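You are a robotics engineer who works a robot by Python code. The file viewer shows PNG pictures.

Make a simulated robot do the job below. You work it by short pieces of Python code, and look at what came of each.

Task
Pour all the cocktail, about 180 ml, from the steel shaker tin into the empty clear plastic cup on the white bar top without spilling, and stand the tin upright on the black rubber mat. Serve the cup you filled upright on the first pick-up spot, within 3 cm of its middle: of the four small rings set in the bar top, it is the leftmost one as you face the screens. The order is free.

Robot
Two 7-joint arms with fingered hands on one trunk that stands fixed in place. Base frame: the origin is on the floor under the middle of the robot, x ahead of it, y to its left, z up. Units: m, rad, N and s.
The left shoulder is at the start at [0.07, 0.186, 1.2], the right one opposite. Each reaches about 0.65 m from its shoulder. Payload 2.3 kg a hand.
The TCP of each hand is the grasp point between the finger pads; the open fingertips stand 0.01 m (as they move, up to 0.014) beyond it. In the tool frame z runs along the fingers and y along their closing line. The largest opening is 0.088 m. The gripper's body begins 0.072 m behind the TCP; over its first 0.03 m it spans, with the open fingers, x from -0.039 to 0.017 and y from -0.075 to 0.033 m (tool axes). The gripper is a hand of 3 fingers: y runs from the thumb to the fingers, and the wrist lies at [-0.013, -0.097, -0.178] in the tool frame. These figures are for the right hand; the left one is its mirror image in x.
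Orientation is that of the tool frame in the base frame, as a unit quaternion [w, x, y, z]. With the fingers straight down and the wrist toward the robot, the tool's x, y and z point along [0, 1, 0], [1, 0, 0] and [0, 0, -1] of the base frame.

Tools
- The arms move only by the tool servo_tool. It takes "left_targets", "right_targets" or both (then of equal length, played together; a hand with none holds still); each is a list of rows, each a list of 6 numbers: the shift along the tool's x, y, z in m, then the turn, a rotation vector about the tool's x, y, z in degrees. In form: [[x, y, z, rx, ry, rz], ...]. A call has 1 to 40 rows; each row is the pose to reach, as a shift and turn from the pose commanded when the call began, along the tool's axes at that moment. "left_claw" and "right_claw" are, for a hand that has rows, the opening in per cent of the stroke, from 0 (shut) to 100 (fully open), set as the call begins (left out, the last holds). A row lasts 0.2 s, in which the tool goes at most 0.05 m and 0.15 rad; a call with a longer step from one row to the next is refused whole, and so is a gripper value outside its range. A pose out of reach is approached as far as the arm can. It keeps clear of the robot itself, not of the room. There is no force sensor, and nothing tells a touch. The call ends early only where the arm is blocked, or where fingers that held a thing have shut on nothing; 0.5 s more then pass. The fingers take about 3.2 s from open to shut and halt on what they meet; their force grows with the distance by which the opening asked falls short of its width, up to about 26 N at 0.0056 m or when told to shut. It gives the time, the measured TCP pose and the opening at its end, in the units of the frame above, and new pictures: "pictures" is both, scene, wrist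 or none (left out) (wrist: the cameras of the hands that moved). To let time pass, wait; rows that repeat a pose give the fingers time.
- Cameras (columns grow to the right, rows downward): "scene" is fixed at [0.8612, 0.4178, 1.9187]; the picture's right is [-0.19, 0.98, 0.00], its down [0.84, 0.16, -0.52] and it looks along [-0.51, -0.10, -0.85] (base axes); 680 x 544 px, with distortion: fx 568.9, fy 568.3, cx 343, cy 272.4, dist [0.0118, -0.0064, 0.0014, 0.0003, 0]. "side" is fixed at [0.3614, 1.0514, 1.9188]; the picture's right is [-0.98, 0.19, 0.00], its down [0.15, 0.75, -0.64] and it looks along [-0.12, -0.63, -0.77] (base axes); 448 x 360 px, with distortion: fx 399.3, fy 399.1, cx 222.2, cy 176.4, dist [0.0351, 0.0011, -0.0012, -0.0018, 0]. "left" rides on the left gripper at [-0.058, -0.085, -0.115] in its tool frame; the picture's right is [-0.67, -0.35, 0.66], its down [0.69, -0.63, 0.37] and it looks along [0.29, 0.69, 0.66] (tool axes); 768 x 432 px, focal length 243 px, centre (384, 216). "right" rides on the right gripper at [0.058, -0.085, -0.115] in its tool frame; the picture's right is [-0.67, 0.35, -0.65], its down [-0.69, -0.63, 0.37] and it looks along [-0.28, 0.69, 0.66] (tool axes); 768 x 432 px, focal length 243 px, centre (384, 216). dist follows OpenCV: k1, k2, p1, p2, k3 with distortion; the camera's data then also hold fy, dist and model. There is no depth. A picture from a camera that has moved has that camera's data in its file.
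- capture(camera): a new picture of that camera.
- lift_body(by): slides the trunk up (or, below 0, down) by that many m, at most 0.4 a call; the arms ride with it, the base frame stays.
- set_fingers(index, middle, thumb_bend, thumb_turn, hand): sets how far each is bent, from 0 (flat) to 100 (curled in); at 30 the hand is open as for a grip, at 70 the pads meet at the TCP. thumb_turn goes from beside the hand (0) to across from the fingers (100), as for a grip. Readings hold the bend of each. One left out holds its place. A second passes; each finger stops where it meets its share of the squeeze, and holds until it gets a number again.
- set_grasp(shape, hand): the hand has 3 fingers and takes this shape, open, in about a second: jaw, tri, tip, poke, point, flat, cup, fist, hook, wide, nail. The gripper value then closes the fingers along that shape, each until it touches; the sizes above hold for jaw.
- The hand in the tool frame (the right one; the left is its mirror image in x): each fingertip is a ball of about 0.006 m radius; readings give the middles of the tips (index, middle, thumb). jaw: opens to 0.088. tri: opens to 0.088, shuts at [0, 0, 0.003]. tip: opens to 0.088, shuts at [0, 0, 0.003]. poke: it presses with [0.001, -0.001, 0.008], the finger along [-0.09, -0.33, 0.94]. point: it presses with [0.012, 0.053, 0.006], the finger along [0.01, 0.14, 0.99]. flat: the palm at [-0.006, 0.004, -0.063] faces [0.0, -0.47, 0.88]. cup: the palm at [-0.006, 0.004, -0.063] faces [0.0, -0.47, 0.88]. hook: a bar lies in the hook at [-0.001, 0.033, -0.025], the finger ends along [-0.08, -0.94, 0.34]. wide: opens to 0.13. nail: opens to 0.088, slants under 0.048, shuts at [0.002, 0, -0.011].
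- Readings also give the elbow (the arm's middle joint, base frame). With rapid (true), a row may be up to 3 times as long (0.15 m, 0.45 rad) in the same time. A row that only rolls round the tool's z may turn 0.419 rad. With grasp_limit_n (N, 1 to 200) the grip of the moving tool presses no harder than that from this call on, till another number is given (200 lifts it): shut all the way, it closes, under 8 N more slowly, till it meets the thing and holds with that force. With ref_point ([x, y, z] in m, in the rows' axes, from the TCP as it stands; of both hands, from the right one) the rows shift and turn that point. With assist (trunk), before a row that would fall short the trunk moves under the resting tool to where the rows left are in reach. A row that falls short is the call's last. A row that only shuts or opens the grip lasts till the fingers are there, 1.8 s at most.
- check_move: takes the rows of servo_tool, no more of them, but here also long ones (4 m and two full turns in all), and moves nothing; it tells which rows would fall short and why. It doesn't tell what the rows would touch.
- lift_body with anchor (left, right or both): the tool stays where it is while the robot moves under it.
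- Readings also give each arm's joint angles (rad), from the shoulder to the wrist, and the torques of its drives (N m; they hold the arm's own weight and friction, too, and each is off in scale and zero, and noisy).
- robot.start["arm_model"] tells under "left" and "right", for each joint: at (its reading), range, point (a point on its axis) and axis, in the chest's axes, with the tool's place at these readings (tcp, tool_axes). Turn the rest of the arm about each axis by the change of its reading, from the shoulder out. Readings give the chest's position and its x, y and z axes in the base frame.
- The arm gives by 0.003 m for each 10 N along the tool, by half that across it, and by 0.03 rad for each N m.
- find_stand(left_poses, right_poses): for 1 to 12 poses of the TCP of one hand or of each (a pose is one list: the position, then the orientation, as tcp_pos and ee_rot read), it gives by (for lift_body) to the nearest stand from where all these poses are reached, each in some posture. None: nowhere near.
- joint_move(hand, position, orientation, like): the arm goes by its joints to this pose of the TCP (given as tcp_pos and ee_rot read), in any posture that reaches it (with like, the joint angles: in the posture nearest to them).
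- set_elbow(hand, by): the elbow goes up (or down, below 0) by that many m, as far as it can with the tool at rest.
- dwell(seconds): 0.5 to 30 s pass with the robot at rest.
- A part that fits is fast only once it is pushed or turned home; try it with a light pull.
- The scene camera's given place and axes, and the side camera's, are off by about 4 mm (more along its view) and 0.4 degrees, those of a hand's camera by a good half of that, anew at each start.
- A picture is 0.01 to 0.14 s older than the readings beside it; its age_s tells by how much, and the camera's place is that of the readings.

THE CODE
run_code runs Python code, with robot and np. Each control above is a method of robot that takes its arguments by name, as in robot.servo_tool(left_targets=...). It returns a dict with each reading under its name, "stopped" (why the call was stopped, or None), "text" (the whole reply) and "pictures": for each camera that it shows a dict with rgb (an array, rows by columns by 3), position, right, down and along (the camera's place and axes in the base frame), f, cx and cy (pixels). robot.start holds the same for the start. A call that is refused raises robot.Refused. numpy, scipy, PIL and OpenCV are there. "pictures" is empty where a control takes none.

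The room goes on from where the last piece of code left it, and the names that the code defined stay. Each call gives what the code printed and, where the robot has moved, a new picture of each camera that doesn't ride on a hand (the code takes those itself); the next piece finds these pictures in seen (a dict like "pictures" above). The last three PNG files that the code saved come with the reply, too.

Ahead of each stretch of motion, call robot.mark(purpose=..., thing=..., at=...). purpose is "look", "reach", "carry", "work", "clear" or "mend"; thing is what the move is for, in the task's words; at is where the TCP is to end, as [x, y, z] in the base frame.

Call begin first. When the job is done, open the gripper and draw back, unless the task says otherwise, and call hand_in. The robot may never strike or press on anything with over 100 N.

Request:
begin()

```text
The code runs in /workdir/runs/start0.
time: 0.0
left_tcp_pos: [0.2493, 0.3569, 1.2967]
left_ee_rot: [0.0, 0.707, 0.707, 0.0]
left_gripper_width: 0.0875
left_shape: jaw
left_bend: [30.0, 30.0, 30.0, 97.0]
left_fingertips: [[-0.0047, 0.0494, 0.0017], [0.0089, 0.0499, 0.0033], [-0.0002, -0.0503, 0.0006]]
left_joint angles: [2.749, -0.197, -1.709, 1.609, -2.11, 1.768, 1.637]
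left_joint torques: [2.22, -1.46, -1.25, -1.84, 0.36, 0.02, 0.03]
left_elbow: [0.1573, 0.1632, 1.4132]
right_tcp_pos: [0.3238, 0.0599, 1.201]
right_ee_rot: [0.0, 0.707, 0.707, -0.001]
right_gripper_width: 0.088
right_shape: jaw
right_bend: [30.0, 30.0, 30.0, 97.0]
right_fingertips: [[0.004, 0.0492, 0.0018], [-0.0089, 0.0496, 0.0026], [-0.0002, -0.0497, 0.0017]]
right_joint angles: [2.512, 0.019, 1.497, 1.669, 1.859, 1.477, -1.515]
right_joint torques: [3.56, 2.28, 1.81, -1.77, -0.4, 0.02, 0.06]
right_elbow: [0.2058, -0.1678, 1.3862]
trunk travel left (down, up): [-0.758, 0.082]
chest position: [0.0045, 0.0028, 1.201]
chest axes: [[1.0, 0.0004, -0.0031], [-0.0004, 1.0, -0.002], [0.0031, 0.002, 1.0]]
at 0 s; pictures: scene, side
```

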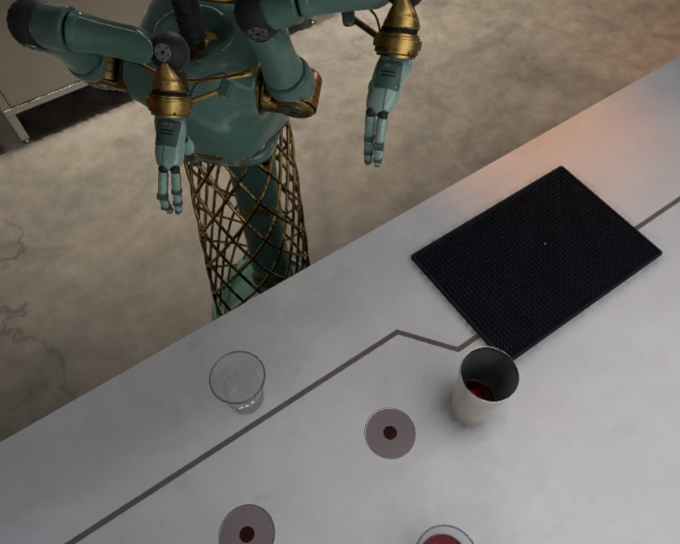

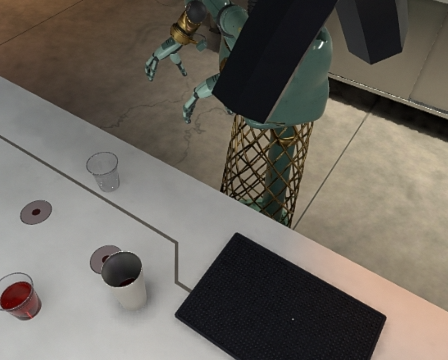

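```python
import numpy as np, cv2, json
from PIL import Image
print(robot.start.keys())
print(robot.start['arm_model'])
P={}
for c in ['scene','side','left','right']:
    r=robot.capture(camera=c)
    P[c]=r['pictures'][c]
    print(c,{k:v for k,v in P[c].items() if k!='rgb'})
    Image.fromarray(P[c]['rgb']).save(f'{c}0.png')
print(r['text'])
```

```text
dict_keys(['stopped', 'text', 'time', 'left_tcp_pos', 'left_ee_rot', 'left_gripper_width', 'left_shape', 'left_bend', 'left_fingertips', 'left_joint angles', 'left_joint torques', 'left_elbow', 'right_tcp_pos', 'right_ee_rot', 'right_gripper_width', 'right_shape', 'right_bend', 'right_fingertips', 'right_joint angles', 'right_joint torques', 'right_elbow', 'trunk travel left (down, up)', 'chest position', 'chest axes', 'pictures', 'arm_model'])
{'left': {'at': [2.74907, -0.19775, -1.70815, 1.60867, -2.10975, 1.76749, 1.63764], 'range': [[-1.15192, 2.96706], [-0.40143, 2.56563], [-2.56563, 2.56563], [0.03491, 2.51327], [-2.86234, 2.86234], [-2.00713, 2.00713], [-3.00197, 3.00197]], 'point': [[0.0663, 0.1298, 0.0002], [0.0663, 0.1836, 0.0003], [0.0919, 0.1699, 0.0625], [0.1503, 0.1606, 0.2131], [0.1543, 0.2229, 0.2477], [0.1446, 0.3633, 0.2763], [0.178, 0.3635, 0.2326]], 'axis': [[0.0, -1.0, -0.002], [-0.9251, -0.0008, 0.3796], [-0.3723, 0.1982, -0.9067], [-0.9266, -0.135, 0.3509], [0.0669, -0.9776, -0.1994], [-0.7931, 0.0691, -0.6052], [-0.6068, -0.0037, 0.7948]], 'slides': [False, False, False, False, False, False, False], 'tcp': [0.2426, 0.3514, 0.099], 'tool_axes': [[-0.0004, 1.0, 0.0043], [1.0, 0.0003, 0.0063], [0.0063, 0.0043, -1.0]]}, 'right': {'at': [2.5117, 0.0192, 1.49697, 1.66906, 1.85808, 1.47655, -1.51564], 'range': [[-1.15192, 2.96706], [-0.40143, 2.56563], [-2.56563, 2.56563], [0.03491, 2.51327], [-2.86234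, 2.86234], [-2.00713, 2.00713], [-3.00197, 3.00197]], 'point': [[0.0663, -0.1346, -0.0003], [0.0663, -0.1883, -0.0005], [0.1066, -0.1898, 0.0551], [0.2021, -0.1701, 0.1842], [0.2166, -0.1011, 0.1956], [0.2185, 0.0417, 0.1805], [0.2518, 0.0418, 0.1367]], 'axis': [[0.0, -1.0, -0.002], [0.8099, 0.0012, -0.5866], [0.5865, -0.0208, 0.8097], [-0.8068, 0.0727, 0.5863], [0.0131, 0.9944, -0.1051], [-0.795, -0.0534, -0.6042], [0.605, 0.0025, -0.7963]], 'slides': [False, False, False, False, False, False, False], 'tcp': [0.3161, 0.0549, 0.0031], 'tool_axes': [[-0.0001, 1.0, 0.0031], [1.0, 0.0001, 0.0039], [0.0039, 0.0031, -1.0]]}}
scene {'position': array([0.8612, 0.4178, 1.9187]), 'right': array([-0.1885,  0.9821,  0.    ]), 'down': array([ 0.8395,  0.1612, -0.519 ]), 'along': array([-0.5097, -0.0978, -0.8548]), 'f': 568.9, 'cx': 343.0, 'cy': 272.4, 'fy': 568.3, 'dist': array([ 0.0118, -0.0064,  0.0014,  0.0003,  0.    ]), 'model': 'radial', 'age_s': 0.034}
side {'position': array([0.3614, 1.0514, 1.9188]), 'right': array([-0.9809,  0.1947,  0.    ]), 'down': array([ 0.1495,  0.7533, -0.6405]), 'along': array([-0.1247, -0.6282, -0.768 ]), 'f': 399.3, 'cx': 222.2, 'cy': 176.4, 'fy': 399.1, 'dist': array([ 0.0351,  0.0011, -0.0012, -0.0018,  0.    ]), 'model': 'radial', 'age_s': 0.029}
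left {'position': array([0.1653, 0.2984, 1.4127]), 'right': array([-0.3468, -0.6697, -0.6568]), 'down': array([-0.6304,  0.6848, -0.3654]), 'along': array([ 0.6944,  0.2873, -0.6597]), 'f': 242.8, 'cx': 384.0, 'cy': 216.0, 'age_s': 0.043}
right {'position': array([0.2379, 0.1187, 1.3166]), 'right': array([ 0.3501, -0.6687,  0.656 ]), 'down': array([-0.6301, -0.6863, -0.3633]), 'along': array([ 0.693 , -0.2862, -0.6616]), 'f': 242.8, 'cx': 384.0, 'cy': 216.0, 'age_s': 0.02}
taken
at 0 s; pictures: side0.png, left0.png, right0.png
```

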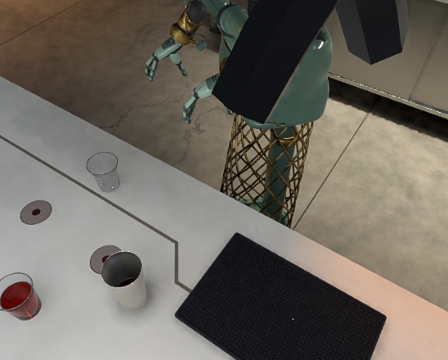

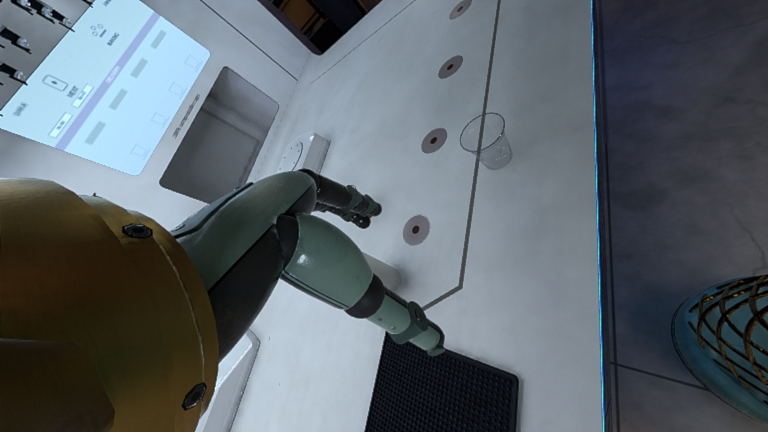

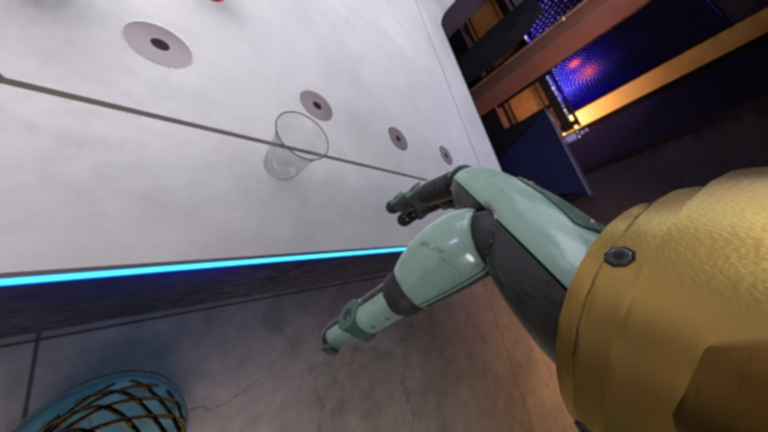

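```python
def ray(p,u,v):
    fx=p['f']; fy=p.get('fy',fx)
    if 'dist' in p:
        K=np.array([[fx,0,p['cx']],[0,fy,p['cy']],[0,0,1]])
        x,y=cv2.undistortPoints(np.array([[[u,v]]],float),K,np.array(p['dist']))[0,0]
    else:
        x,y=(u-p['cx'])/fx,(v-p['cy'])/fy
    d=np.array(p['right'])*x+np.array(p['down'])*y+np.array(p['along'])
    return np.array(p['position']),d/np.linalg.norm(d)
def onz(p,u,v,z):
    o,d=ray(p,u,v); return o+d*(z-o[2])/d[2]
def proj(p,X):
    X=np.atleast_2d(X)-np.array(p['position'])
    c=np.stack([X@p['right'],X@p['down'],X@p['along']],1)
    fx=p['f']; fy=p.get('fy',fx)
    K=np.array([[fx,0,p['cx']],[0,fy,p['cy']],[0,0,1]])
    return cv2.projectPoints(c,np.zeros(3),np.zeros(3),K,np.array(p.get('dist',np.zeros(5)),float))[0][:,0]
def tri(obs):
    A=np.zeros((3,3));b=np.zeros(3);rs=[]
    for p,u,v in obs:
        o,d=ray(p,u,v);M=np.eye(3)-np.outer(d,d);A+=M;b+=M@o;rs.append((o,M))
    X=np.linalg.solve(A,b)
    return X,[round(float(np.linalg.norm(M@(X-o))),4) for o,M in rs]
def crop(p,u0,v0,u1,v1,s,name,gain=1.0,grid=10,pts=None):
    im=p['rgb'][v0:v1,u0:u1].astype(float)*gain
    im=cv2.resize(np.clip(im,0,255).astype(np.uint8),None,fx=s,fy=s,interpolation=cv2.INTER_CUBIC)
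    if grid:
        for u in range((u0//grid+1)*grid,u1,grid):
            x=int((u-u0+.5)*s); cv2.line(im,(x,0),(x,6),(255,255,0),1)
            if u%(2*grid)==0: cv2.putText(im,str(u),(x-12,18),0,0.4,(255,255,0),1)
        for v in range((v0//grid+1)*grid,v1,grid):
            y=int((v-v0+.5)*s); cv2.line(im,(0,y),(6,y),(255,255,0),1)
            if v%(2*grid)==0: cv2.putText(im,str(v),(8,y+4),0,0.4,(255,255,0),1)
    if pts is not None:
        for u,v in pts:
            if np.isfinite(u) and abs(u)<5000 and abs(v)<5000:
                cv2.circle(im,(int(round((u-u0+.5)*s-.5)),int(round((v-v0+.5)*s-.5))),1,(0,255,0),-1)
    Image.fromarray(im).save(name)
    return im
crop(P['scene'],350,330,540,544,5,'a.png',1.3)
crop(P['scene'],190,335,300,544,5,'b.png',1.3)
crop(P['side'],0,140,170,330,6,'c.png',1.2)
```

```text
at 0 s; pictures: a.png, b.png, c.png
```

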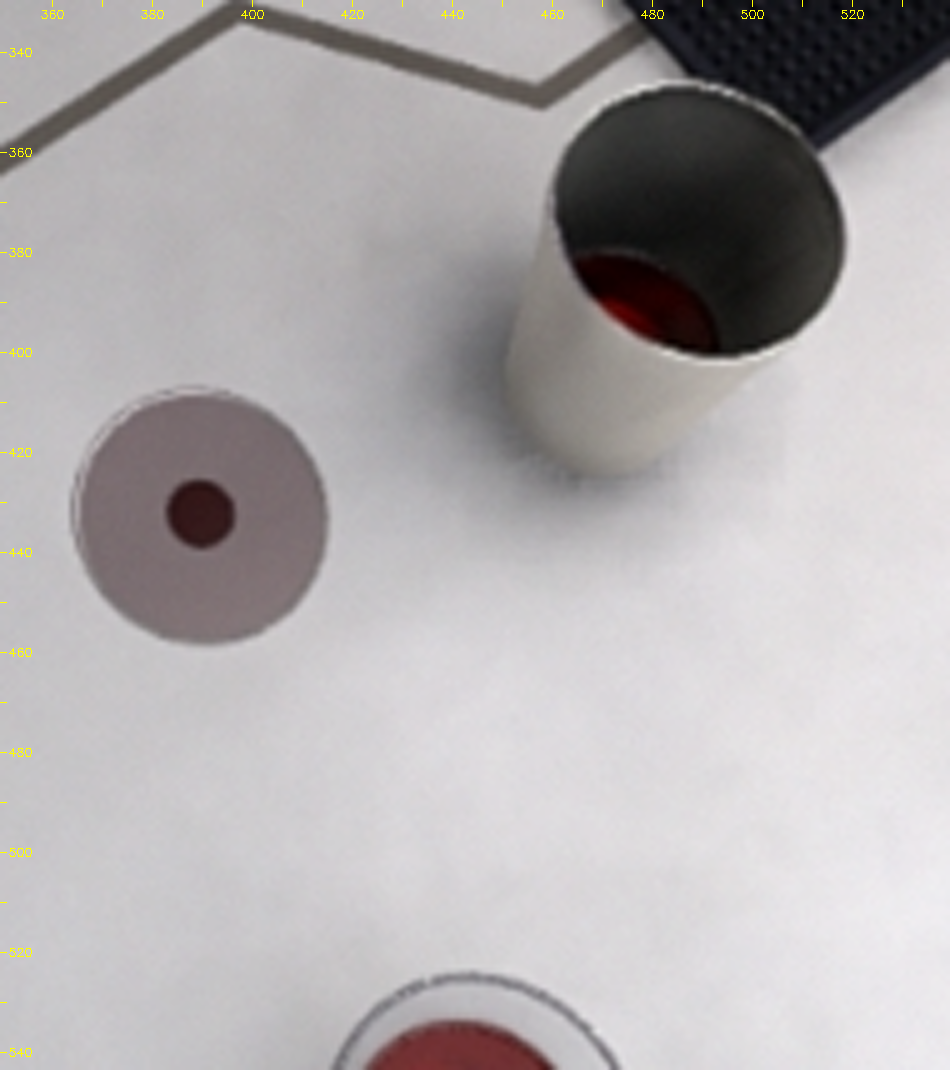

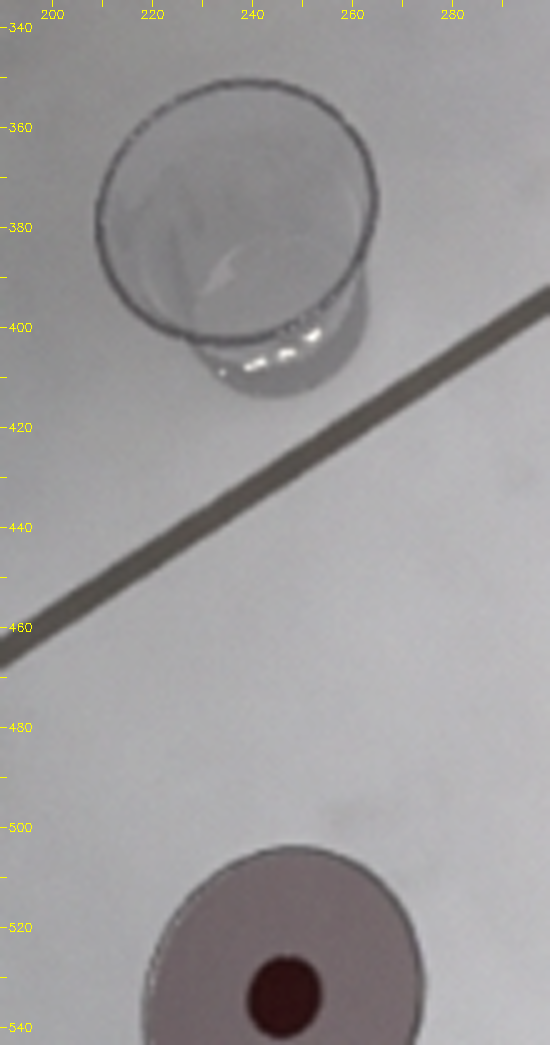

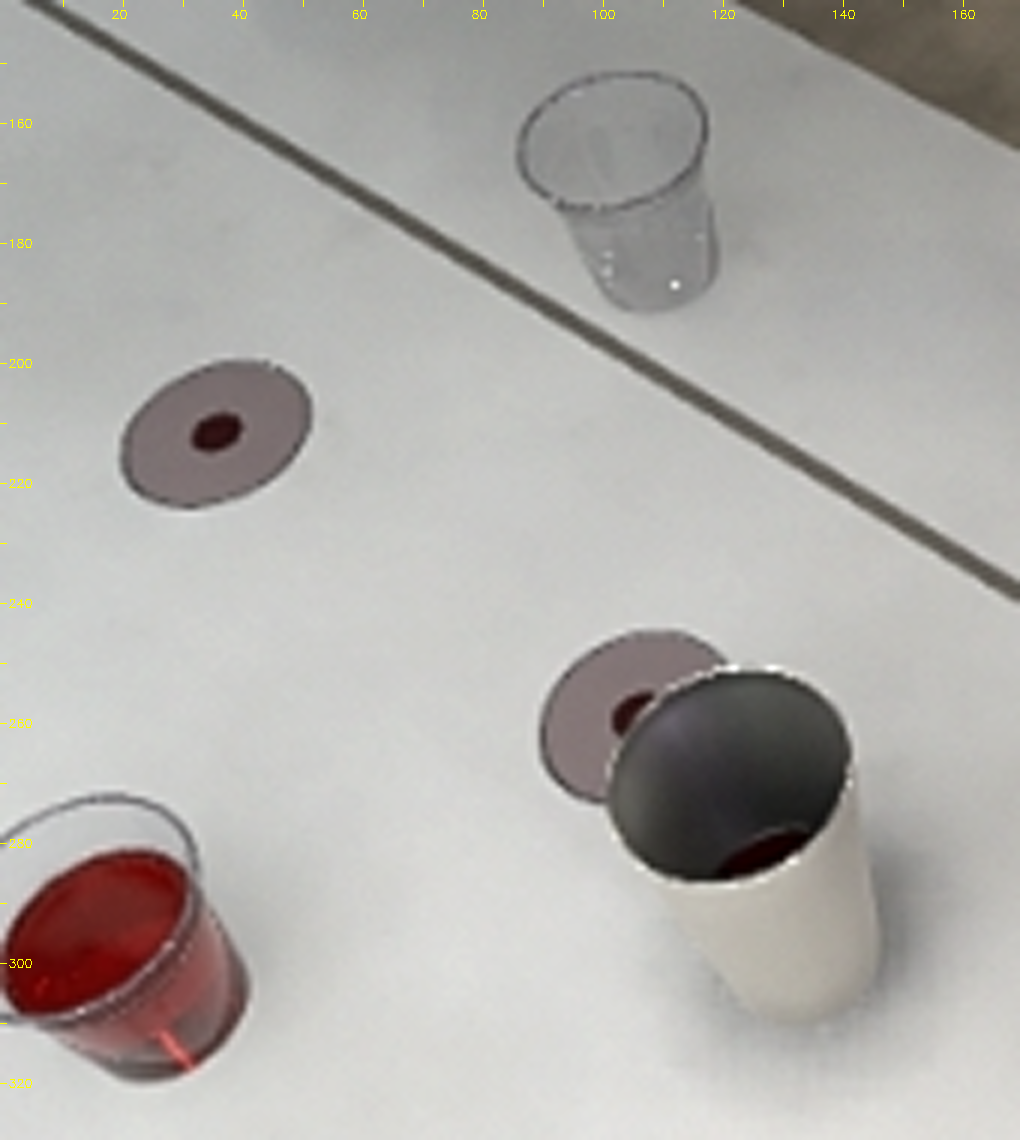

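```python
crop(P['left'],380,90,540,320,5,'a.png',1.2)
crop(P['right'],250,80,350,190,8,'b.png',1.1)
crop(P['right'],110,0,240,90,7,'c.png',1.1)
def dot(p,u,v,r=9,thr=None):
    im=p['rgb'].astype(float)[:,:,1]
    u0,v0=max(0,int(u-r)),max(0,int(v-r))
    w=im[v0:int(v+r)+1,u0:int(u+r)+1]
    t=(w.min()+ np.median(w))/2 if thr is None else thr
    m=w<t
    ys,xs=np.nonzero(m)
    return xs.mean()+u0,ys.mean()+v0
r1={'scene':dot(P['scene'],389.5,432.5,10),'left':dot(P['left'],416,229.5,6),'right':dot(P['right'],160,44,12)}
r2={'scene':dot(P['scene'],246.5,534,9),'side':dot(P['side'],35.8,211.6,6),'left':dot(P['left'],433,140,5),'right':dot(P['right'],317,106,6)}
for rr in (r1,r2):
    print(rr); print(tri([(P[k],*v) for k,v in rr.items()]))
print('corner',tri([(P['scene'],397,331.5),(P['side'],176,242),(P['left'],461,287)]))
print('corner2',tri([(P['scene'],457.5,349.5),(P['side'],177,282)]))
print('mat',tri([(P['scene'],411,257),(P['side'],237,233),(P['left'],518,375)]))
print('mat',tri([(P['scene'],561,166),(P['side'],386,316)]))
```

```text
{'scene': (np.float64(389.7132867132867), np.float64(432.23776223776224)), 'left': (np.float64(415.1707317073171), np.float64(229.41463414634146)), 'right': (np.float64(159.50364963503648), np.float64(43.737226277372265))}
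(array([0.56840807, 0.45018425, 0.90997224]), [0.0043, 0.0053, 0.0018])
{'scene': (np.float64(246.38922155688624), np.float64(533.9820359281437)), 'side': (np.float64(35.625), np.float64(211.575)), 'left': (np.float64(433.41379310344826), np.float64(140.10344827586206)), 'right': (np.float64(316.6969696969697), np.float64(105.03030303030303))}
(array([0.77796514, 0.24772475, 0.90544477]), [0.0069, 0.0044, 0.0036, 0.0023])
corner (array([0.37353657, 0.43737439, 0.90719174]), [0.0065, 0.0043, 0.0037])
corner2 (array([0.3854838 , 0.55492631, 0.89535225]), [0.0049, 0.0049])
mat (array([0.19790611, 0.4420407 , 0.90952886]), [0.0065, 0.0046, 0.004])
mat (array([-0.12893781,  0.7528591 ,  0.89867864]), [0.0041, 0.0041])
at 0 s; pictures: a.png, b.png, c.png
```

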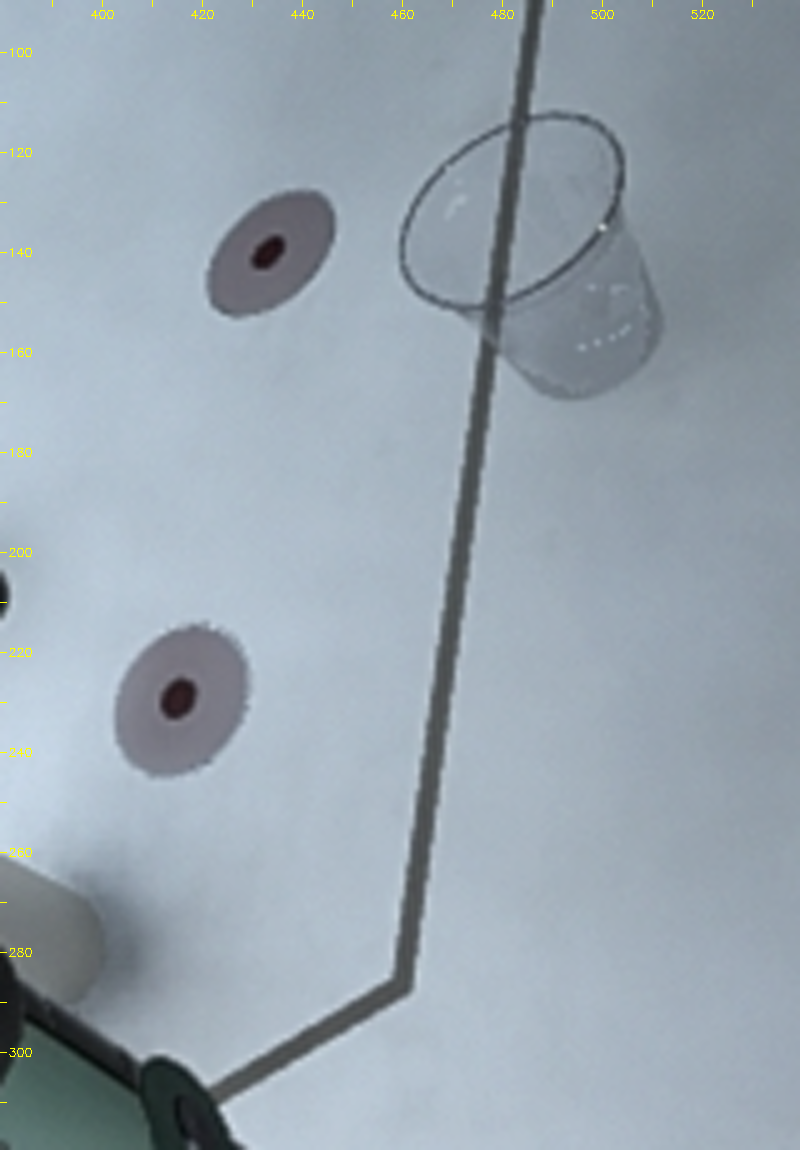

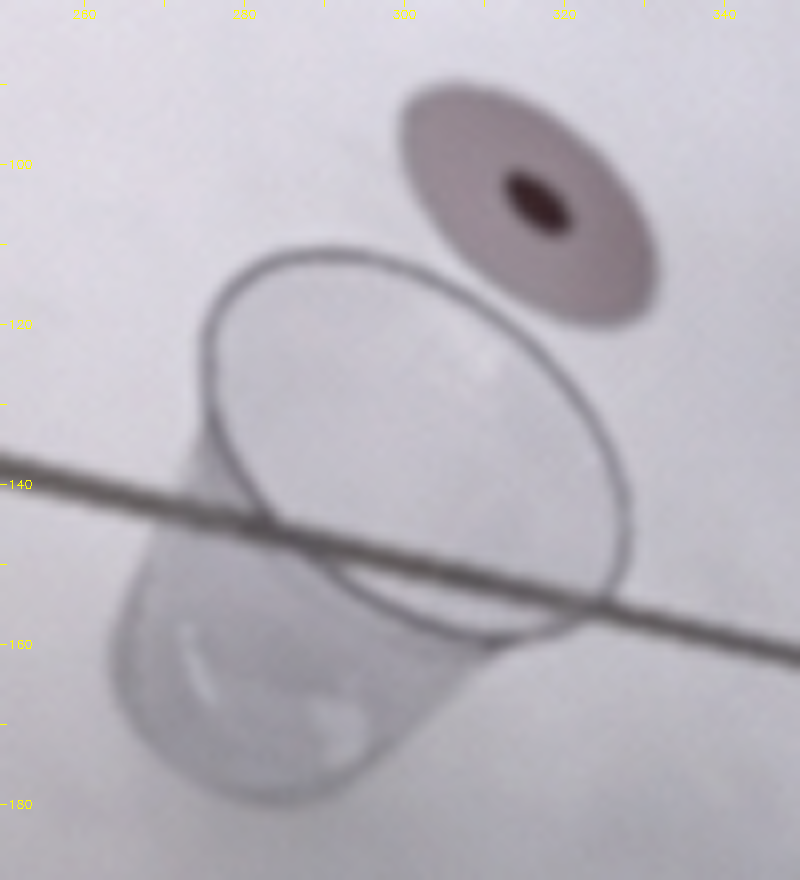

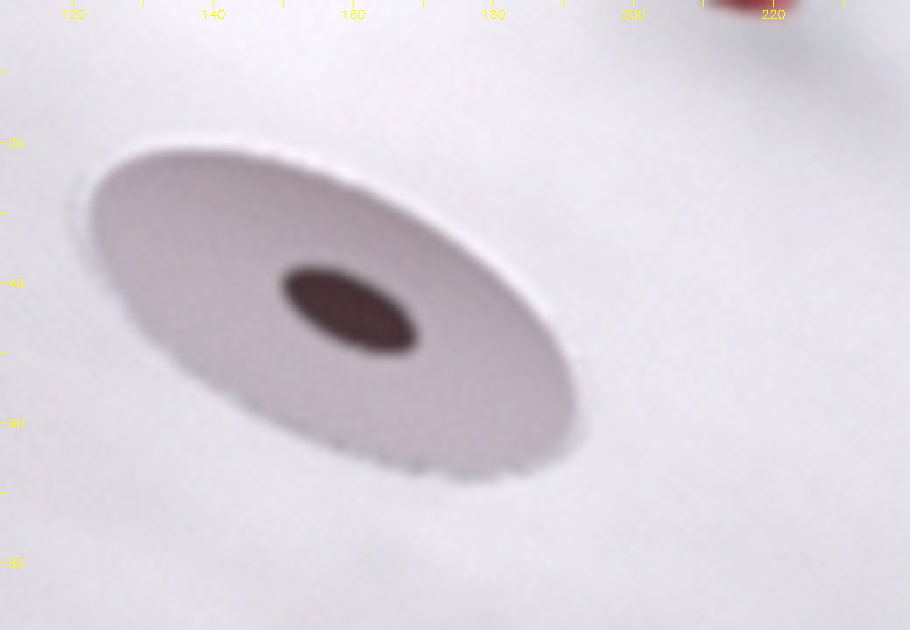

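```python
from scipy.optimize import least_squares
from scipy.spatial.transform import Rotation as Rot
from scipy.ndimage import map_coordinates, gaussian_filter
def c2p(u0,v0,s,pts): return [((x+.5)/s+u0-.5,(y+.5)/s+v0-.5) for x,y in pts]
circ={}
circ['cuprim']={'scene':c2p(190,335,5,[(247,82),(320,102),(364,150),(375,200),(360,262),(310,318),(225,343),(160,327),(115,285),(99,225),(116,160),(170,105)]),
 'side':c2p(0,140,6,[(630,73),(680,84),(707,125),(690,172),(645,200),(595,209),(545,196),(519,155),(535,113),(575,85)]),
 'left':c2p(380,90,5,[(558,115),(600,126),(623,172),(603,229),(555,277),(465,308),(420,293),(401,248),(420,195),(470,145)]),
 'right':c2p(250,80,8,[(330,255),(420,275),(520,335),(595,430),(626,530),(600,608),(520,640),(420,620),(280,525),(225,440),(209,360),(245,282)])}
circ['cupbase']={'scene':c2p(190,335,5,[(368,320),(350,360),(315,388),(272,397),(235,388)]),
 'side':c2p(0,140,6,[(719,265),(705,293),(680,307),(650,312),(620,304)]),
 'left':c2p(380,90,5,[(663,325),(645,365),(610,391),(575,400),(545,392)]),
 'right':c2p(250,80,8,[(110,660),(130,725),(190,780),(270,803),(340,785)])}
circ['tinrim']={'scene':c2p(350,330,5,[(690,82),(770,105),(825,160),(847,235),(815,320),(728,361),(640,338),(575,275),(552,205),(570,140),(620,97)]),
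 'side':c2p(0,140,6,[(750,667),(810,683),(845,722),(851,765),(825,825),(775,867),(705,884),(640,860),(608,795),(625,740),(680,688)])}
circ['tinbase']={'scene':c2p(350,330,5,[(505,385),(520,430),(560,466),(605,477),(645,466)]),
 'side':c2p(0,140,6,[(880,950),(865,990),(835,1015),(795,1023),(760,1013)]),
 'left':c2p(380,90,5,[(85,905),(103,935),(103,970),(88,998)])}
circ['r1']={'scene':c2p(350,330,5,[(200,389),(290,422),(328,515),(295,608),(207,645),(115,607),(75,510),(110,422)]),
 'side':c2p(0,140,6,[(655,630),(705,644),(590,650),(550,695),(540,745),(565,790)])}
circ['redrim']={'scene':c2p(350,330,5,[(335,1068),(380,1008),(470,975),(560,1003),(617,1065)]),
 'side':c2p(0,140,6,[(0,838),(50,808),(110,797),(170,817),(196,865),(180,935),(120,995),(50,1019)])}
pts={'r1':r1,'r2':r2,
 'r3':{'left':dot(P['left'],450,67,4),'right':dot(P['right'],398,139,4)},
 'c1':{'scene':(397.3,331.6),'side':(176.2,242.2),'left':(460.2,286.8)},
 'c2':{'scene':(457.4,349.3),'side':(177.3,282.3)}}
cams=['scene','side','left','right']
def pert(p,d):
    q=dict(p); R=Rot.from_rotvec(d[3:6]).as_matrix()
    q['position']=np.array(p['position'])+d[:3]
    for k in ('right','down','along'): q[k]=R@np.array(p[k])
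    return q
names=list(pts)
def unpack(x):
    C={c:pert(P[c],x[6*i:6*i+6]) for i,c in enumerate(cams)}
    zt=x[24]; cup=x[25:30]; tin=x[30:35]; red=x[35:39]; rr=x[39]
    pp={n:x[40+2*i:42+2*i] for i,n in enumerate(names)}
    return C,zt,cup,tin,red,rr,pp
th=np.linspace(0,2*np.pi,721)
def circle(x,y,z,r): return np.stack([x+r*np.cos(th),y+r*np.sin(th),np.full_like(th,z)],1)
def cres(p,uv,x,y,z,r):
    out=[]
    for u,v in uv:
        X=onz(p,u,v,z); d=X[:2]-[x,y]; n=np.linalg.norm(d); d/=n
        Y=np.array([x+r*d[0],y+r*d[1],z]); T=Y+1e-4*np.array([-d[1],d[0],0])
        a,b=proj(p,np.array([Y,T])); t=(b-a)/np.linalg.norm(b-a)
        e=np.array([u,v])-a
        out.append(e[0]*t[1]-e[1]*t[0])
    return out
def res(x):
    C,zt,cup,tin,red,rr,pp=unpack(x); o=[]
    for i,c in enumerate(cams):
        k=1 if i<2 else .6
        o+=list(x[6*i:6*i+3]/(0.003*k))+list(x[6*i+3:6*i+6]/(0.005*k))
    for n in names:
        for c,uv in pts[n].items(): o+=list((proj(C[c],[*pp[n],zt])[0]-uv)/0.4)
    G={'cuprim':(cup[0],cup[1],zt+cup[2],cup[3]),'cupbase':(cup[0],cup[1],zt,cup[4]),'tinrim':(tin[0],tin[1],zt+tin[2],tin[3]),'tinbase':(tin[0],tin[1],zt,tin[4]),'r1':(*pp['r1'],zt,rr),'redrim':(red[0],red[1],zt+red[2],red[3])}
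    for n in circ:
        for c,uv in circ[n].items(): o+=list(np.array(cres(C[c],uv,*G[n]))/0.6)
    return np.array(o)
x0=np.r_[np.zeros(24),0.905,[.55,.2,.1,.045,.03],[.5,.58,.17,.045,.03],[.74,.55,.1,.045],0.045,np.concatenate([onz(P[list(pts[n])[0]],*list(pts[n].values())[0],.905)[:2] for n in names])]
s=least_squares(res,x0,x_scale=0.01)
C,zt,cup,tin,red,rr,pp=unpack(s.x)
sd=np.sqrt(np.diag(np.linalg.inv(s.jac.T@s.jac)))
np.set_printoptions(precision=4,suppress=True,linewidth=150)
print(s.cost,len(s.fun));print(s.x[:24].reshape(4,6));print('zt',zt,sd[24]);print('cup',cup,sd[25:30]);print('tin',tin,sd[30:35]);print('red',red,rr,pp)
for uv in [(411,257),(561,166),(662,253),(513,359)]: print(onz(C['scene'],*uv,zt+0.008))
for uv in [(0,441),(680,58)]: print('edge',onz(C['scene'],*uv,zt))
```

```text
22.976564341609098 179
[[ 0.004   0.0024  0.0014  0.0068 -0.002  -0.002 ]
 [-0.0006 -0.0027 -0.0016  0.0034  0.0002 -0.001 ]
 [-0.0003 -0.0007 -0.0007 -0.0016  0.0014 -0.0001]
 [-0.001   0.0008  0.0008 -0.0003 -0.0006  0.0005]]
zt 0.9019766556506018 0.002625585987756955
cup [0.559  0.1865 0.1054 0.0461 0.031 ] [0.0018 0.0015 0.0008 0.0002 0.0004]
tin [0.5026 0.5896 0.1768 0.0454 0.0303] [0.0016 0.0016 0.0015 0.0003 0.0005]
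red [0.7687 0.5583 0.1076 0.0467] 0.04571195121154636 {'r1': array([0.5728, 0.4563]), 'r2': array([0.7802, 0.2501]), 'r3': array([0.9861, 0.0348]), 'c1': array([0.3747, 0.442 ]), 'c2': array([0.3886, 0.5625])}
[0.2013 0.4466 0.91  ]
[-0.1175  0.7593  0.91  ]
[0.0895 0.9673 0.91  ]
[0.3932 0.6657 0.91  ]
edge [ 0.716  -0.2162  0.902 ]
edge [-0.5806  1.0812  0.902 ]
at 0 s; pictures: none, as the robot has not moved
```

```python
crop(P['side'],130,0,250,135,8,'a.png',1.6)
crop(P['scene'],330,0,450,175,6,'b.png',1.6)
AM=robot.start['arm_model']['left']
q_at=np.array(AM['at']); PT=np.array(AM['point']); AX=np.array(AM['axis']); AX/=np.linalg.norm(AX,axis=1)[:,None]
RNG=np.array(AM['range']); TCP0=np.array(AM['tcp']); TA0=np.array(AM['tool_axes']).T
def fk(q,chest=np.array([0.0045,0.0028,1.201]),CA=np.array(robot.start['chest axes']).T):
    R=np.eye(3);t=np.zeros(3);ps=[]
    for i in range(7):
        ps.append(R@PT[i]+t)
        Ri=Rot.from_rotvec(AX[i]*(q[i]-q_at[i])).as_matrix()
        t=t+R@(PT[i]-Ri@PT[i]);R=R@Ri
    return chest+CA@(R@TCP0+t),CA@R@TA0,chest+np.array(ps)@CA.T
print(fk(q_at))
print(fk(np.zeros(7)))
for e in [0.035,0.3,0.6,0.9,1.2,1.6,2,2.5]:
    q=np.zeros(7);q[3]=e;ps=fk(q)[2];print(e,np.linalg.norm(ps[5]-ps[1]))
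```

```text
(array([0.2473, 0.3545, 1.2985]), array([[-0.0008,  1.    ,  0.0032],
       [ 1.    ,  0.0007,  0.0023],
       [ 0.0023,  0.0032, -1.    ]]), array([[0.0707, 0.1326, 1.2007],
       [0.0707, 0.1864, 1.2007],
       [0.0965, 0.1729, 1.2629],
       [0.1554, 0.1639, 1.4133],
       [0.1595, 0.2263, 1.4478],
       [0.1498, 0.3667, 1.4761],
       [0.1831, 0.3668, 1.4323]]))
(array([0.0409, 0.1736, 0.5605]), array([[-0.0004,  0.7987, -0.6018],
       [ 1.    ,  0.0003, -0.0003],
       [-0.    , -0.6018, -0.7987]]), array([[0.0707, 0.1326, 1.2007],
       [0.0707, 0.1864, 1.2007],
       [0.0707, 0.1863, 1.1321],
       [0.0475, 0.1863, 0.972 ],
       [0.0706, 0.1864, 0.9044],
       [0.0706, 0.1863, 0.7608],
       [0.0706, 0.1863, 0.7058]]))
0.035 0.44067242453087974
0.3 0.4419062607333433
0.6 0.4339731770096409
0.9 0.41631061525495705
1.2 0.38931749853278913
1.6 0.33989670519744974
2 0.2769888982616208
2.5 0.18335073615301617
at 0 s; pictures: a.png, b.png
```

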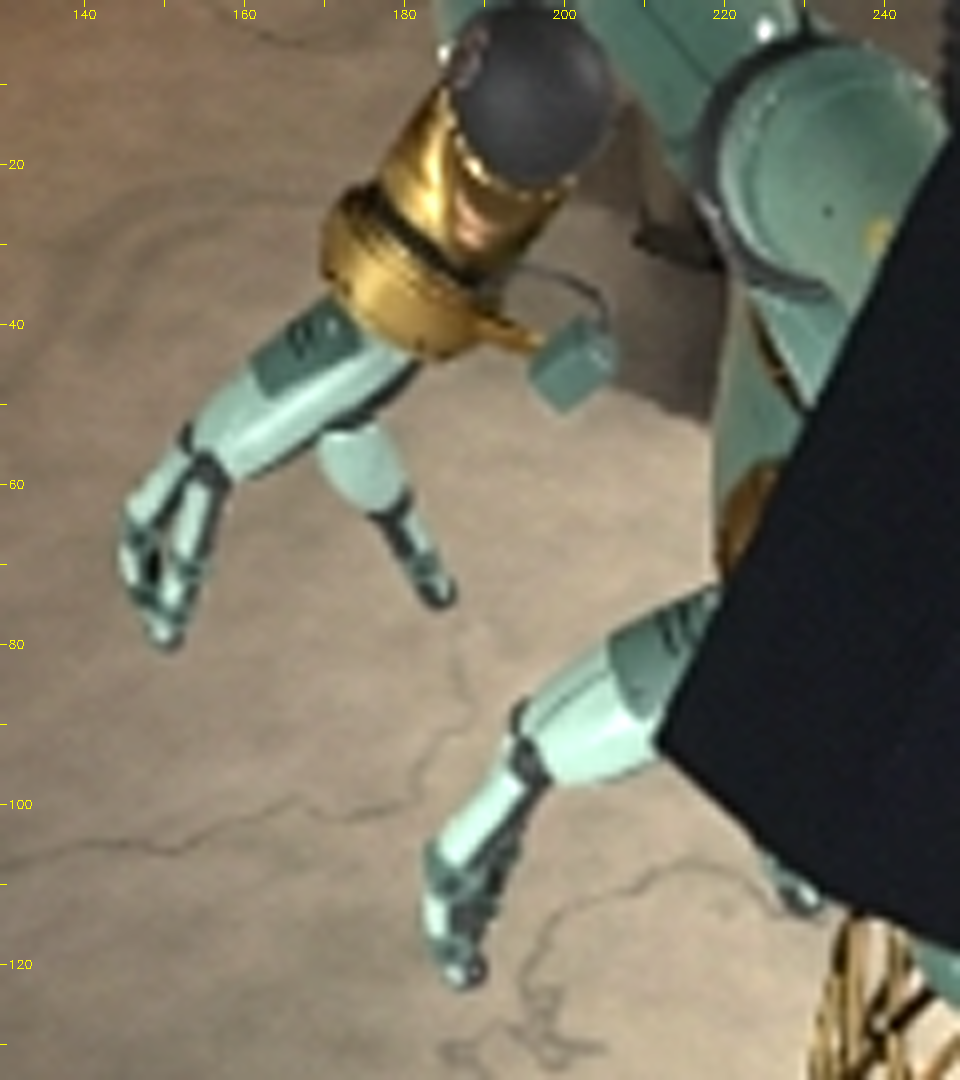

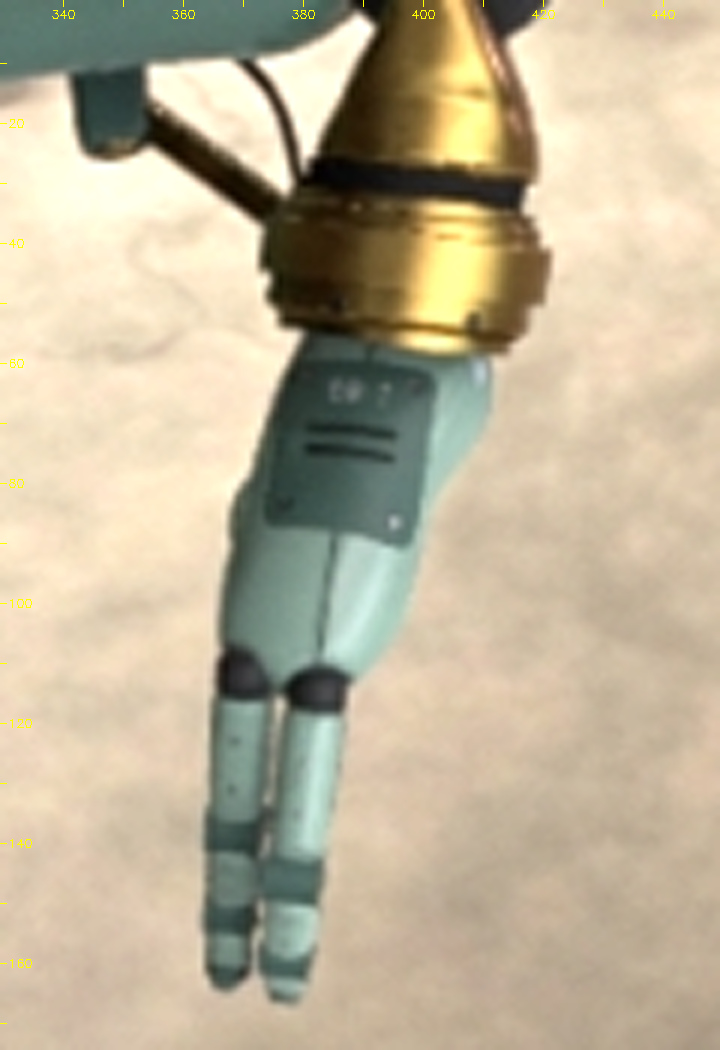

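```python
def q2R(q): return Rot.from_quat([q[1],q[2],q[3],q[0]]).as_matrix()
def R2q(R):
    x,y,z,w=Rot.from_matrix(R).as_quat(); return [float(w),float(x),float(y),float(z)]
def rect(p,pos,R,name,x=0,gain=1.6,circs=()):
    S=4000
    ys=np.arange(-0.14,0.10,1/S); zs=np.arange(-0.2,0.05,1/S)
    Y,Z=np.meshgrid(ys,zs)
    X=pos+np.stack([np.full(Y.size,x),Y.ravel(),Z.ravel()],1)@R.T
    uv=proj(p,X).reshape(*Y.shape,2).astype(np.float32)
    im=cv2.remap(np.clip(p['rgb']*gain,0,255).astype(np.uint8),uv[...,0],uv[...,1],cv2.INTER_CUBIC)
    f=lambda y,z:(int((y+0.14)*S),int((z+0.2)*S))
    for y in np.arange(-0.14,0.1,0.02):
        cv2.line(im,f(y,-.2),f(y,.05),(0,0,255),1); cv2.putText(im,'%.2f'%y,f(y,-.195),0,0.4,(255,255,0),1)
    for z in np.arange(-0.2,0.05,0.02):
        cv2.line(im,f(-.14,z),f(.1,z),(0,0,255),1); cv2.putText(im,'%.2f'%z,f(-.14,z),0,0.4,(255,255,0),1)
    for y,z,r in circs: cv2.circle(im,f(y,z),int(r*S),(255,0,0),1)
    Image.fromarray(im).save(name)
st=robot.start
rect(C['side'],np.array(st['right_tcp_pos']),q2R(st['right_ee_rot']),'a.png',circs=[(.049,.002,.006),(-.05,.002,.006),(0,-.015,.037)])
rect(C['side'],np.array(st['left_tcp_pos']),q2R(st['left_ee_rot']),'b.png',x=0.012,circs=[(.049,.002,.006),(-.05,.002,.006),(0,-.015,.037)])
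```

```text
at 0 s; pictures: a.png, b.png
```

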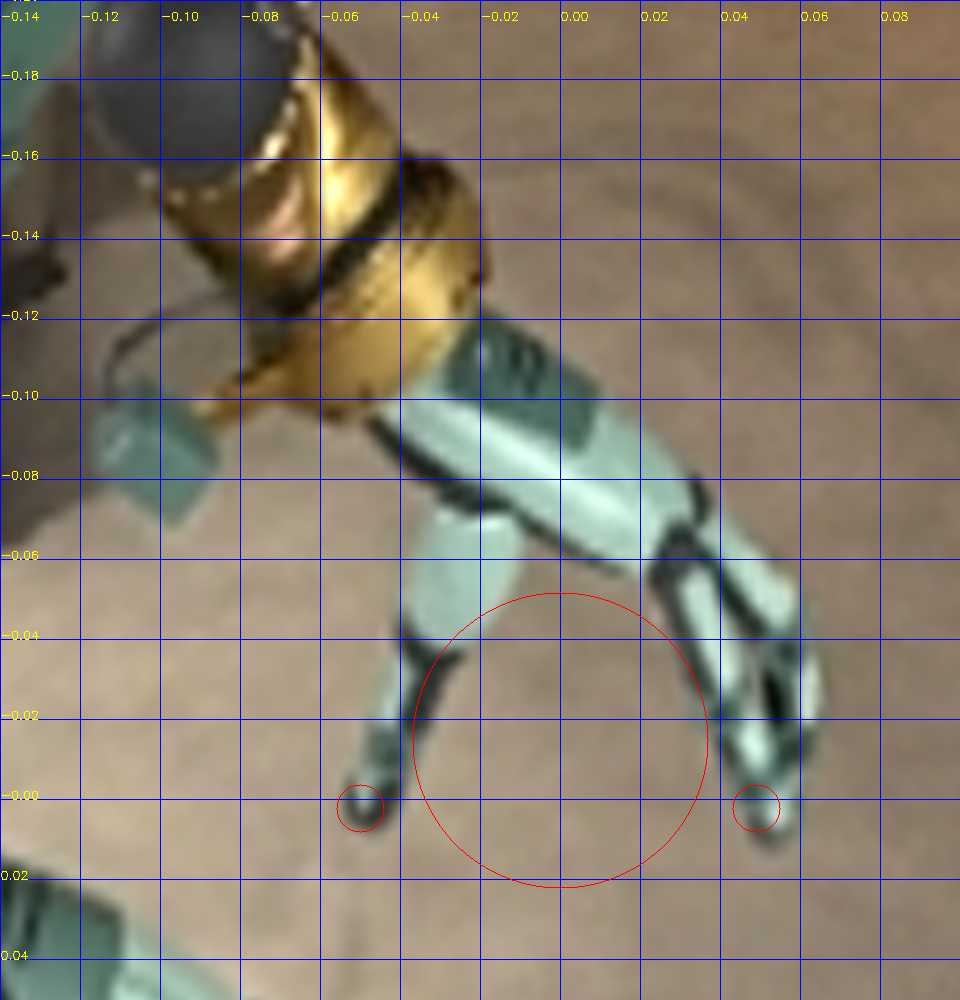

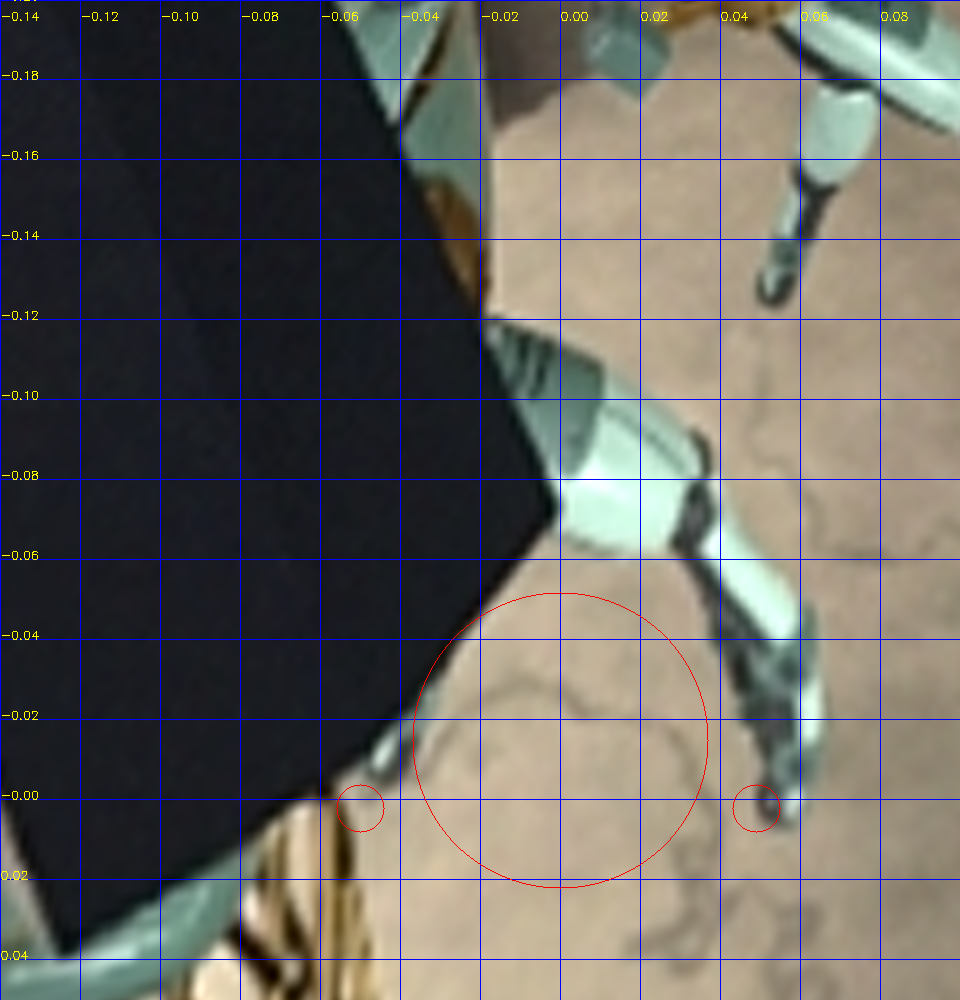

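```python
Rr=q2R(st['right_ee_rot']);pr=np.array(st['right_tcp_pos'])
for n,a,b in [('thumbMCP',(400,297),(178.3,63)),('thumbtip',(330,342),(184.3,73.4)),('thumbIP',(352,318),(182,69.5))]:
    X,e=tri([(C['right'],*a),(C['side'],*b)]);print(n,Rr.T@(X-pr),e)
def Rside(az,pitch=0,roll=0):
    # az: azimuth of tool z ; pitch: fingers down ; roll about tool z
    R0=np.array([[0,0,-1],[0,1,0],[1,0,0]],float).T
    return Rot.from_euler('z',az,degrees=True).as_matrix()@Rot.from_euler('y',pitch,degrees=True).as_matrix()@R0@Rot.from_euler('z',roll,degrees=True).as_matrix()
def ik(p,R,q0,cz,sw=None,w=0.002):
    ch=np.array([0.0045,0.0028,cz])
    def f(q):
        pp_,RR,ps=fk(q,ch)
        o=[pp_-p,0.2*Rot.from_matrix(RR@R.T).as_rotvec(),w*(q-q0)]
        if sw is not None: o.append([0.05*(swivel(ps)-sw)])
        return np.concatenate(o)
    s=least_squares(f,np.clip(q0,RNG[:,0]+.03,RNG[:,1]-.03),bounds=(RNG[:,0]+.02,RNG[:,1]-.02))
    return s.x,np.linalg.norm(s.fun[:6]),fk(s.x,ch)[2]
def swivel(ps):
    a=ps[5]-ps[1];a/=np.linalg.norm(a);d=np.array([0,0,-1.])+a*a[2];d/=np.linalg.norm(d);l=np.cross(a,d);e=ps[3]-ps[1]
    return (np.arctan2(e@l,e@d)+1.5)%(2*np.pi)-1.5
print('swivel start',np.degrees(swivel(fk(q_at)[2])))
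OBJ=np.array([0,0.002,-0.010])
for n,c,az,pt in [('cup',[.559,.1865,.96],-25,12),('ring',[.573,.456,.96],0,12),('tin',[.5026,.5896,.98],13,8),('mat',[.22,.66,.99],40,8)]:
    R=Rside(az,pt);p=np.array(c)-R@OBJ
    for sw in (45,90,135,180):
        for q0 in ([1.5,.6,-1.2,1.2,-2,.8,1.5],[1.5,.6,-1.2,1.2,0,-.8,0]):
            q,e,ps=ik(p,R,np.array(q0),1.12,np.radians(sw));print(n,sw,q.round(2),round(e,4),ps[3].round(3),ps[5].round(3))
```

```text
thumbMCP [-0.0001 -0.0329 -0.038 ] [0.0003, 0.0003]
thumbtip [-0.0007 -0.0498  0.0017] [0.003, 0.003]
thumbIP [ 0.0043 -0.0427 -0.0166] [0.0019, 0.0019]
swivel start 217.5243111443548
cup 45 [ 0.54  0.51  2.46  1.69 -0.47  0.97 -0.53] 0.0002 [0.192 0.285 0.951] [0.366 0.167 0.982]
cup 45 [ 0.54  0.51  2.47  1.69 -0.47  0.97 -0.54] 0.0001 [0.192 0.285 0.951] [0.366 0.167 0.982]
cup 90 [ 1.17  0.75  1.52  1.69 -0.27  1.19  0.1 ] 0.0001 [0.239 0.325 1.047] [0.366 0.167 0.982]
cup 90 [ 1.17  0.75  1.53  1.69 -0.27  1.19  0.1 ] 0.0001 [0.239 0.325 1.047] [0.366 0.167 0.983]
cup 135 [1.77 0.47 0.62 1.69 0.02 1.27 0.74] 0.0001 [0.28  0.278 1.142] [0.366 0.168 0.982]
cup 135 [1.77 0.47 0.62 1.69 0.02 1.27 0.73] 0.0001 [0.28  0.279 1.142] [0.366 0.167 0.983]
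cup 180 [ 1.94 -0.06  0.02  1.69  0.3   1.17  1.37] 0.0001 [0.292 0.172 1.181] [0.366 0.168 0.982]
cup 180 [ 1.94 -0.06  0.02  1.69  0.3   1.17  1.37] 0.0001 [0.292 0.172 1.181] [0.366 0.167 0.983]
ring 45 [ 0.73  0.78  2.55  1.06 -0.41  0.68 -0.27] 0.0033 [0.199 0.338 1.004] [0.41  0.355 0.982]
ring 45 [ 0.73  0.78  2.55  1.06 -0.41  0.68 -0.28] 0.0033 [0.199 0.338 1.004] [0.41  0.355 0.982]
ring 90 [ 1.04  0.95  1.83  1.09 -0.25  0.77  0.13] 0.0001 [0.204 0.359 1.049] [0.406 0.357 0.982]
ring 90 [ 1.04  0.95  1.83  1.09 -0.25  0.77  0.13] 0.0001 [0.204 0.359 1.049] [0.406 0.357 0.983]
ring 135 [1.62 0.83 0.69 1.09 0.01 0.82 0.71] 0.0001 [0.237 0.345 1.11 ] [0.406 0.357 0.982]
ring 135 [1.62 0.83 0.69 1.09 0.01 0.82 0.7 ] 0.0001 [0.237 0.345 1.11 ] [0.406 0.357 0.983]
ring 180 [ 1.76  0.46 -0.09  1.09  0.26  0.76  1.28] 0.0001 [0.275 0.29  1.136] [0.406 0.357 0.982]
ring 180 [ 1.76  0.46 -0.09  1.09  0.27  0.76  1.28] 0.0001 [0.275 0.29  1.136] [0.406 0.357 0.983]
tin 45 [ 0.75  0.96  2.55  0.8  -0.5   0.54 -0.01] 0.008 [0.182 0.366 1.028] [0.37  0.456 0.99 ]
tin 45 [ 0.75  0.96  2.55  0.8  -0.49  0.54 -0.01] 0.008 [0.182 0.366 1.028] [0.37  0.456 0.99 ]
tin 90 [ 0.9   1.11  2.04  0.9  -0.34  0.63  0.25] 0.0002 [0.172 0.382 1.053] [0.361 0.456 0.991]
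tin 90 [ 0.9   1.11  2.04  0.9  -0.34  0.63  0.25] 0.0001 [0.172 0.382 1.053] [0.361 0.456 0.991]
tin 135 [ 1.57  1.05  0.73  0.9  -0.08  0.7   0.8 ] 0.0001 [0.199 0.377 1.103] [0.361 0.456 0.991]
tin 135 [ 1.57  1.05  0.73  0.9  -0.08  0.7   0.8 ] 0.0001 [0.199 0.377 1.103] [0.361 0.455 0.991]
tin 180 [ 1.73  0.74 -0.11  0.9   0.2   0.68  1.34] 0.0001 [0.239 0.343 1.123] [0.361 0.456 0.991]
tin 180 [ 1.73  0.74 -0.11  0.9   0.21  0.68  1.34] 0.0001 [0.239 0.343 1.123] [0.361 0.455 0.991]
mat 45 [-0.47  0.62 -2.15  1.7  -0.33  0.78 -0.63] 0.0002 [0.003 0.334 0.957] [0.155 0.476 1.001]
mat 45 [ 2.67  2.53  0.99  1.71 -0.33  0.78 -0.63] 0.0001 [0.003 0.335 0.957] [0.155 0.476 1.001]
mat 90 [-1.11  0.96 -2.23  1.7  -0.32  0.98  0.12] 0.0001 [-0.028  0.384  1.055] [0.155 0.476 1.001]
mat 90 [ 2.95  1.27 -0.94  1.63  0.08  1.26  1.06] 0.0254 [0.094 0.41  1.167] [0.187 0.472 0.986]
mat 135 [-1.13  1.04 -2.33  1.64 -0.39  1.04  0.29] 0.0137 [-0.015  0.392  1.062] [0.163 0.478 0.984]
mat 135 [ 2.95  1.19 -1.05  1.68  0.03  1.19  1.18] 0.0091 [0.095 0.406 1.184] [0.166 0.474 0.996]
mat 180 [-1.13  1.21 -2.55  1.5  -0.42  1.15  0.56] 0.0356 [0.016 0.405 1.073] [0.176 0.482 0.957]
mat 180 [ 2.6   1.06 -0.97  1.71  0.07  1.16  1.47] 0.0001 [0.131 0.395 1.196] [0.155 0.476 1.001]
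at 0 s; pictures: none, as the robot has not moved
```

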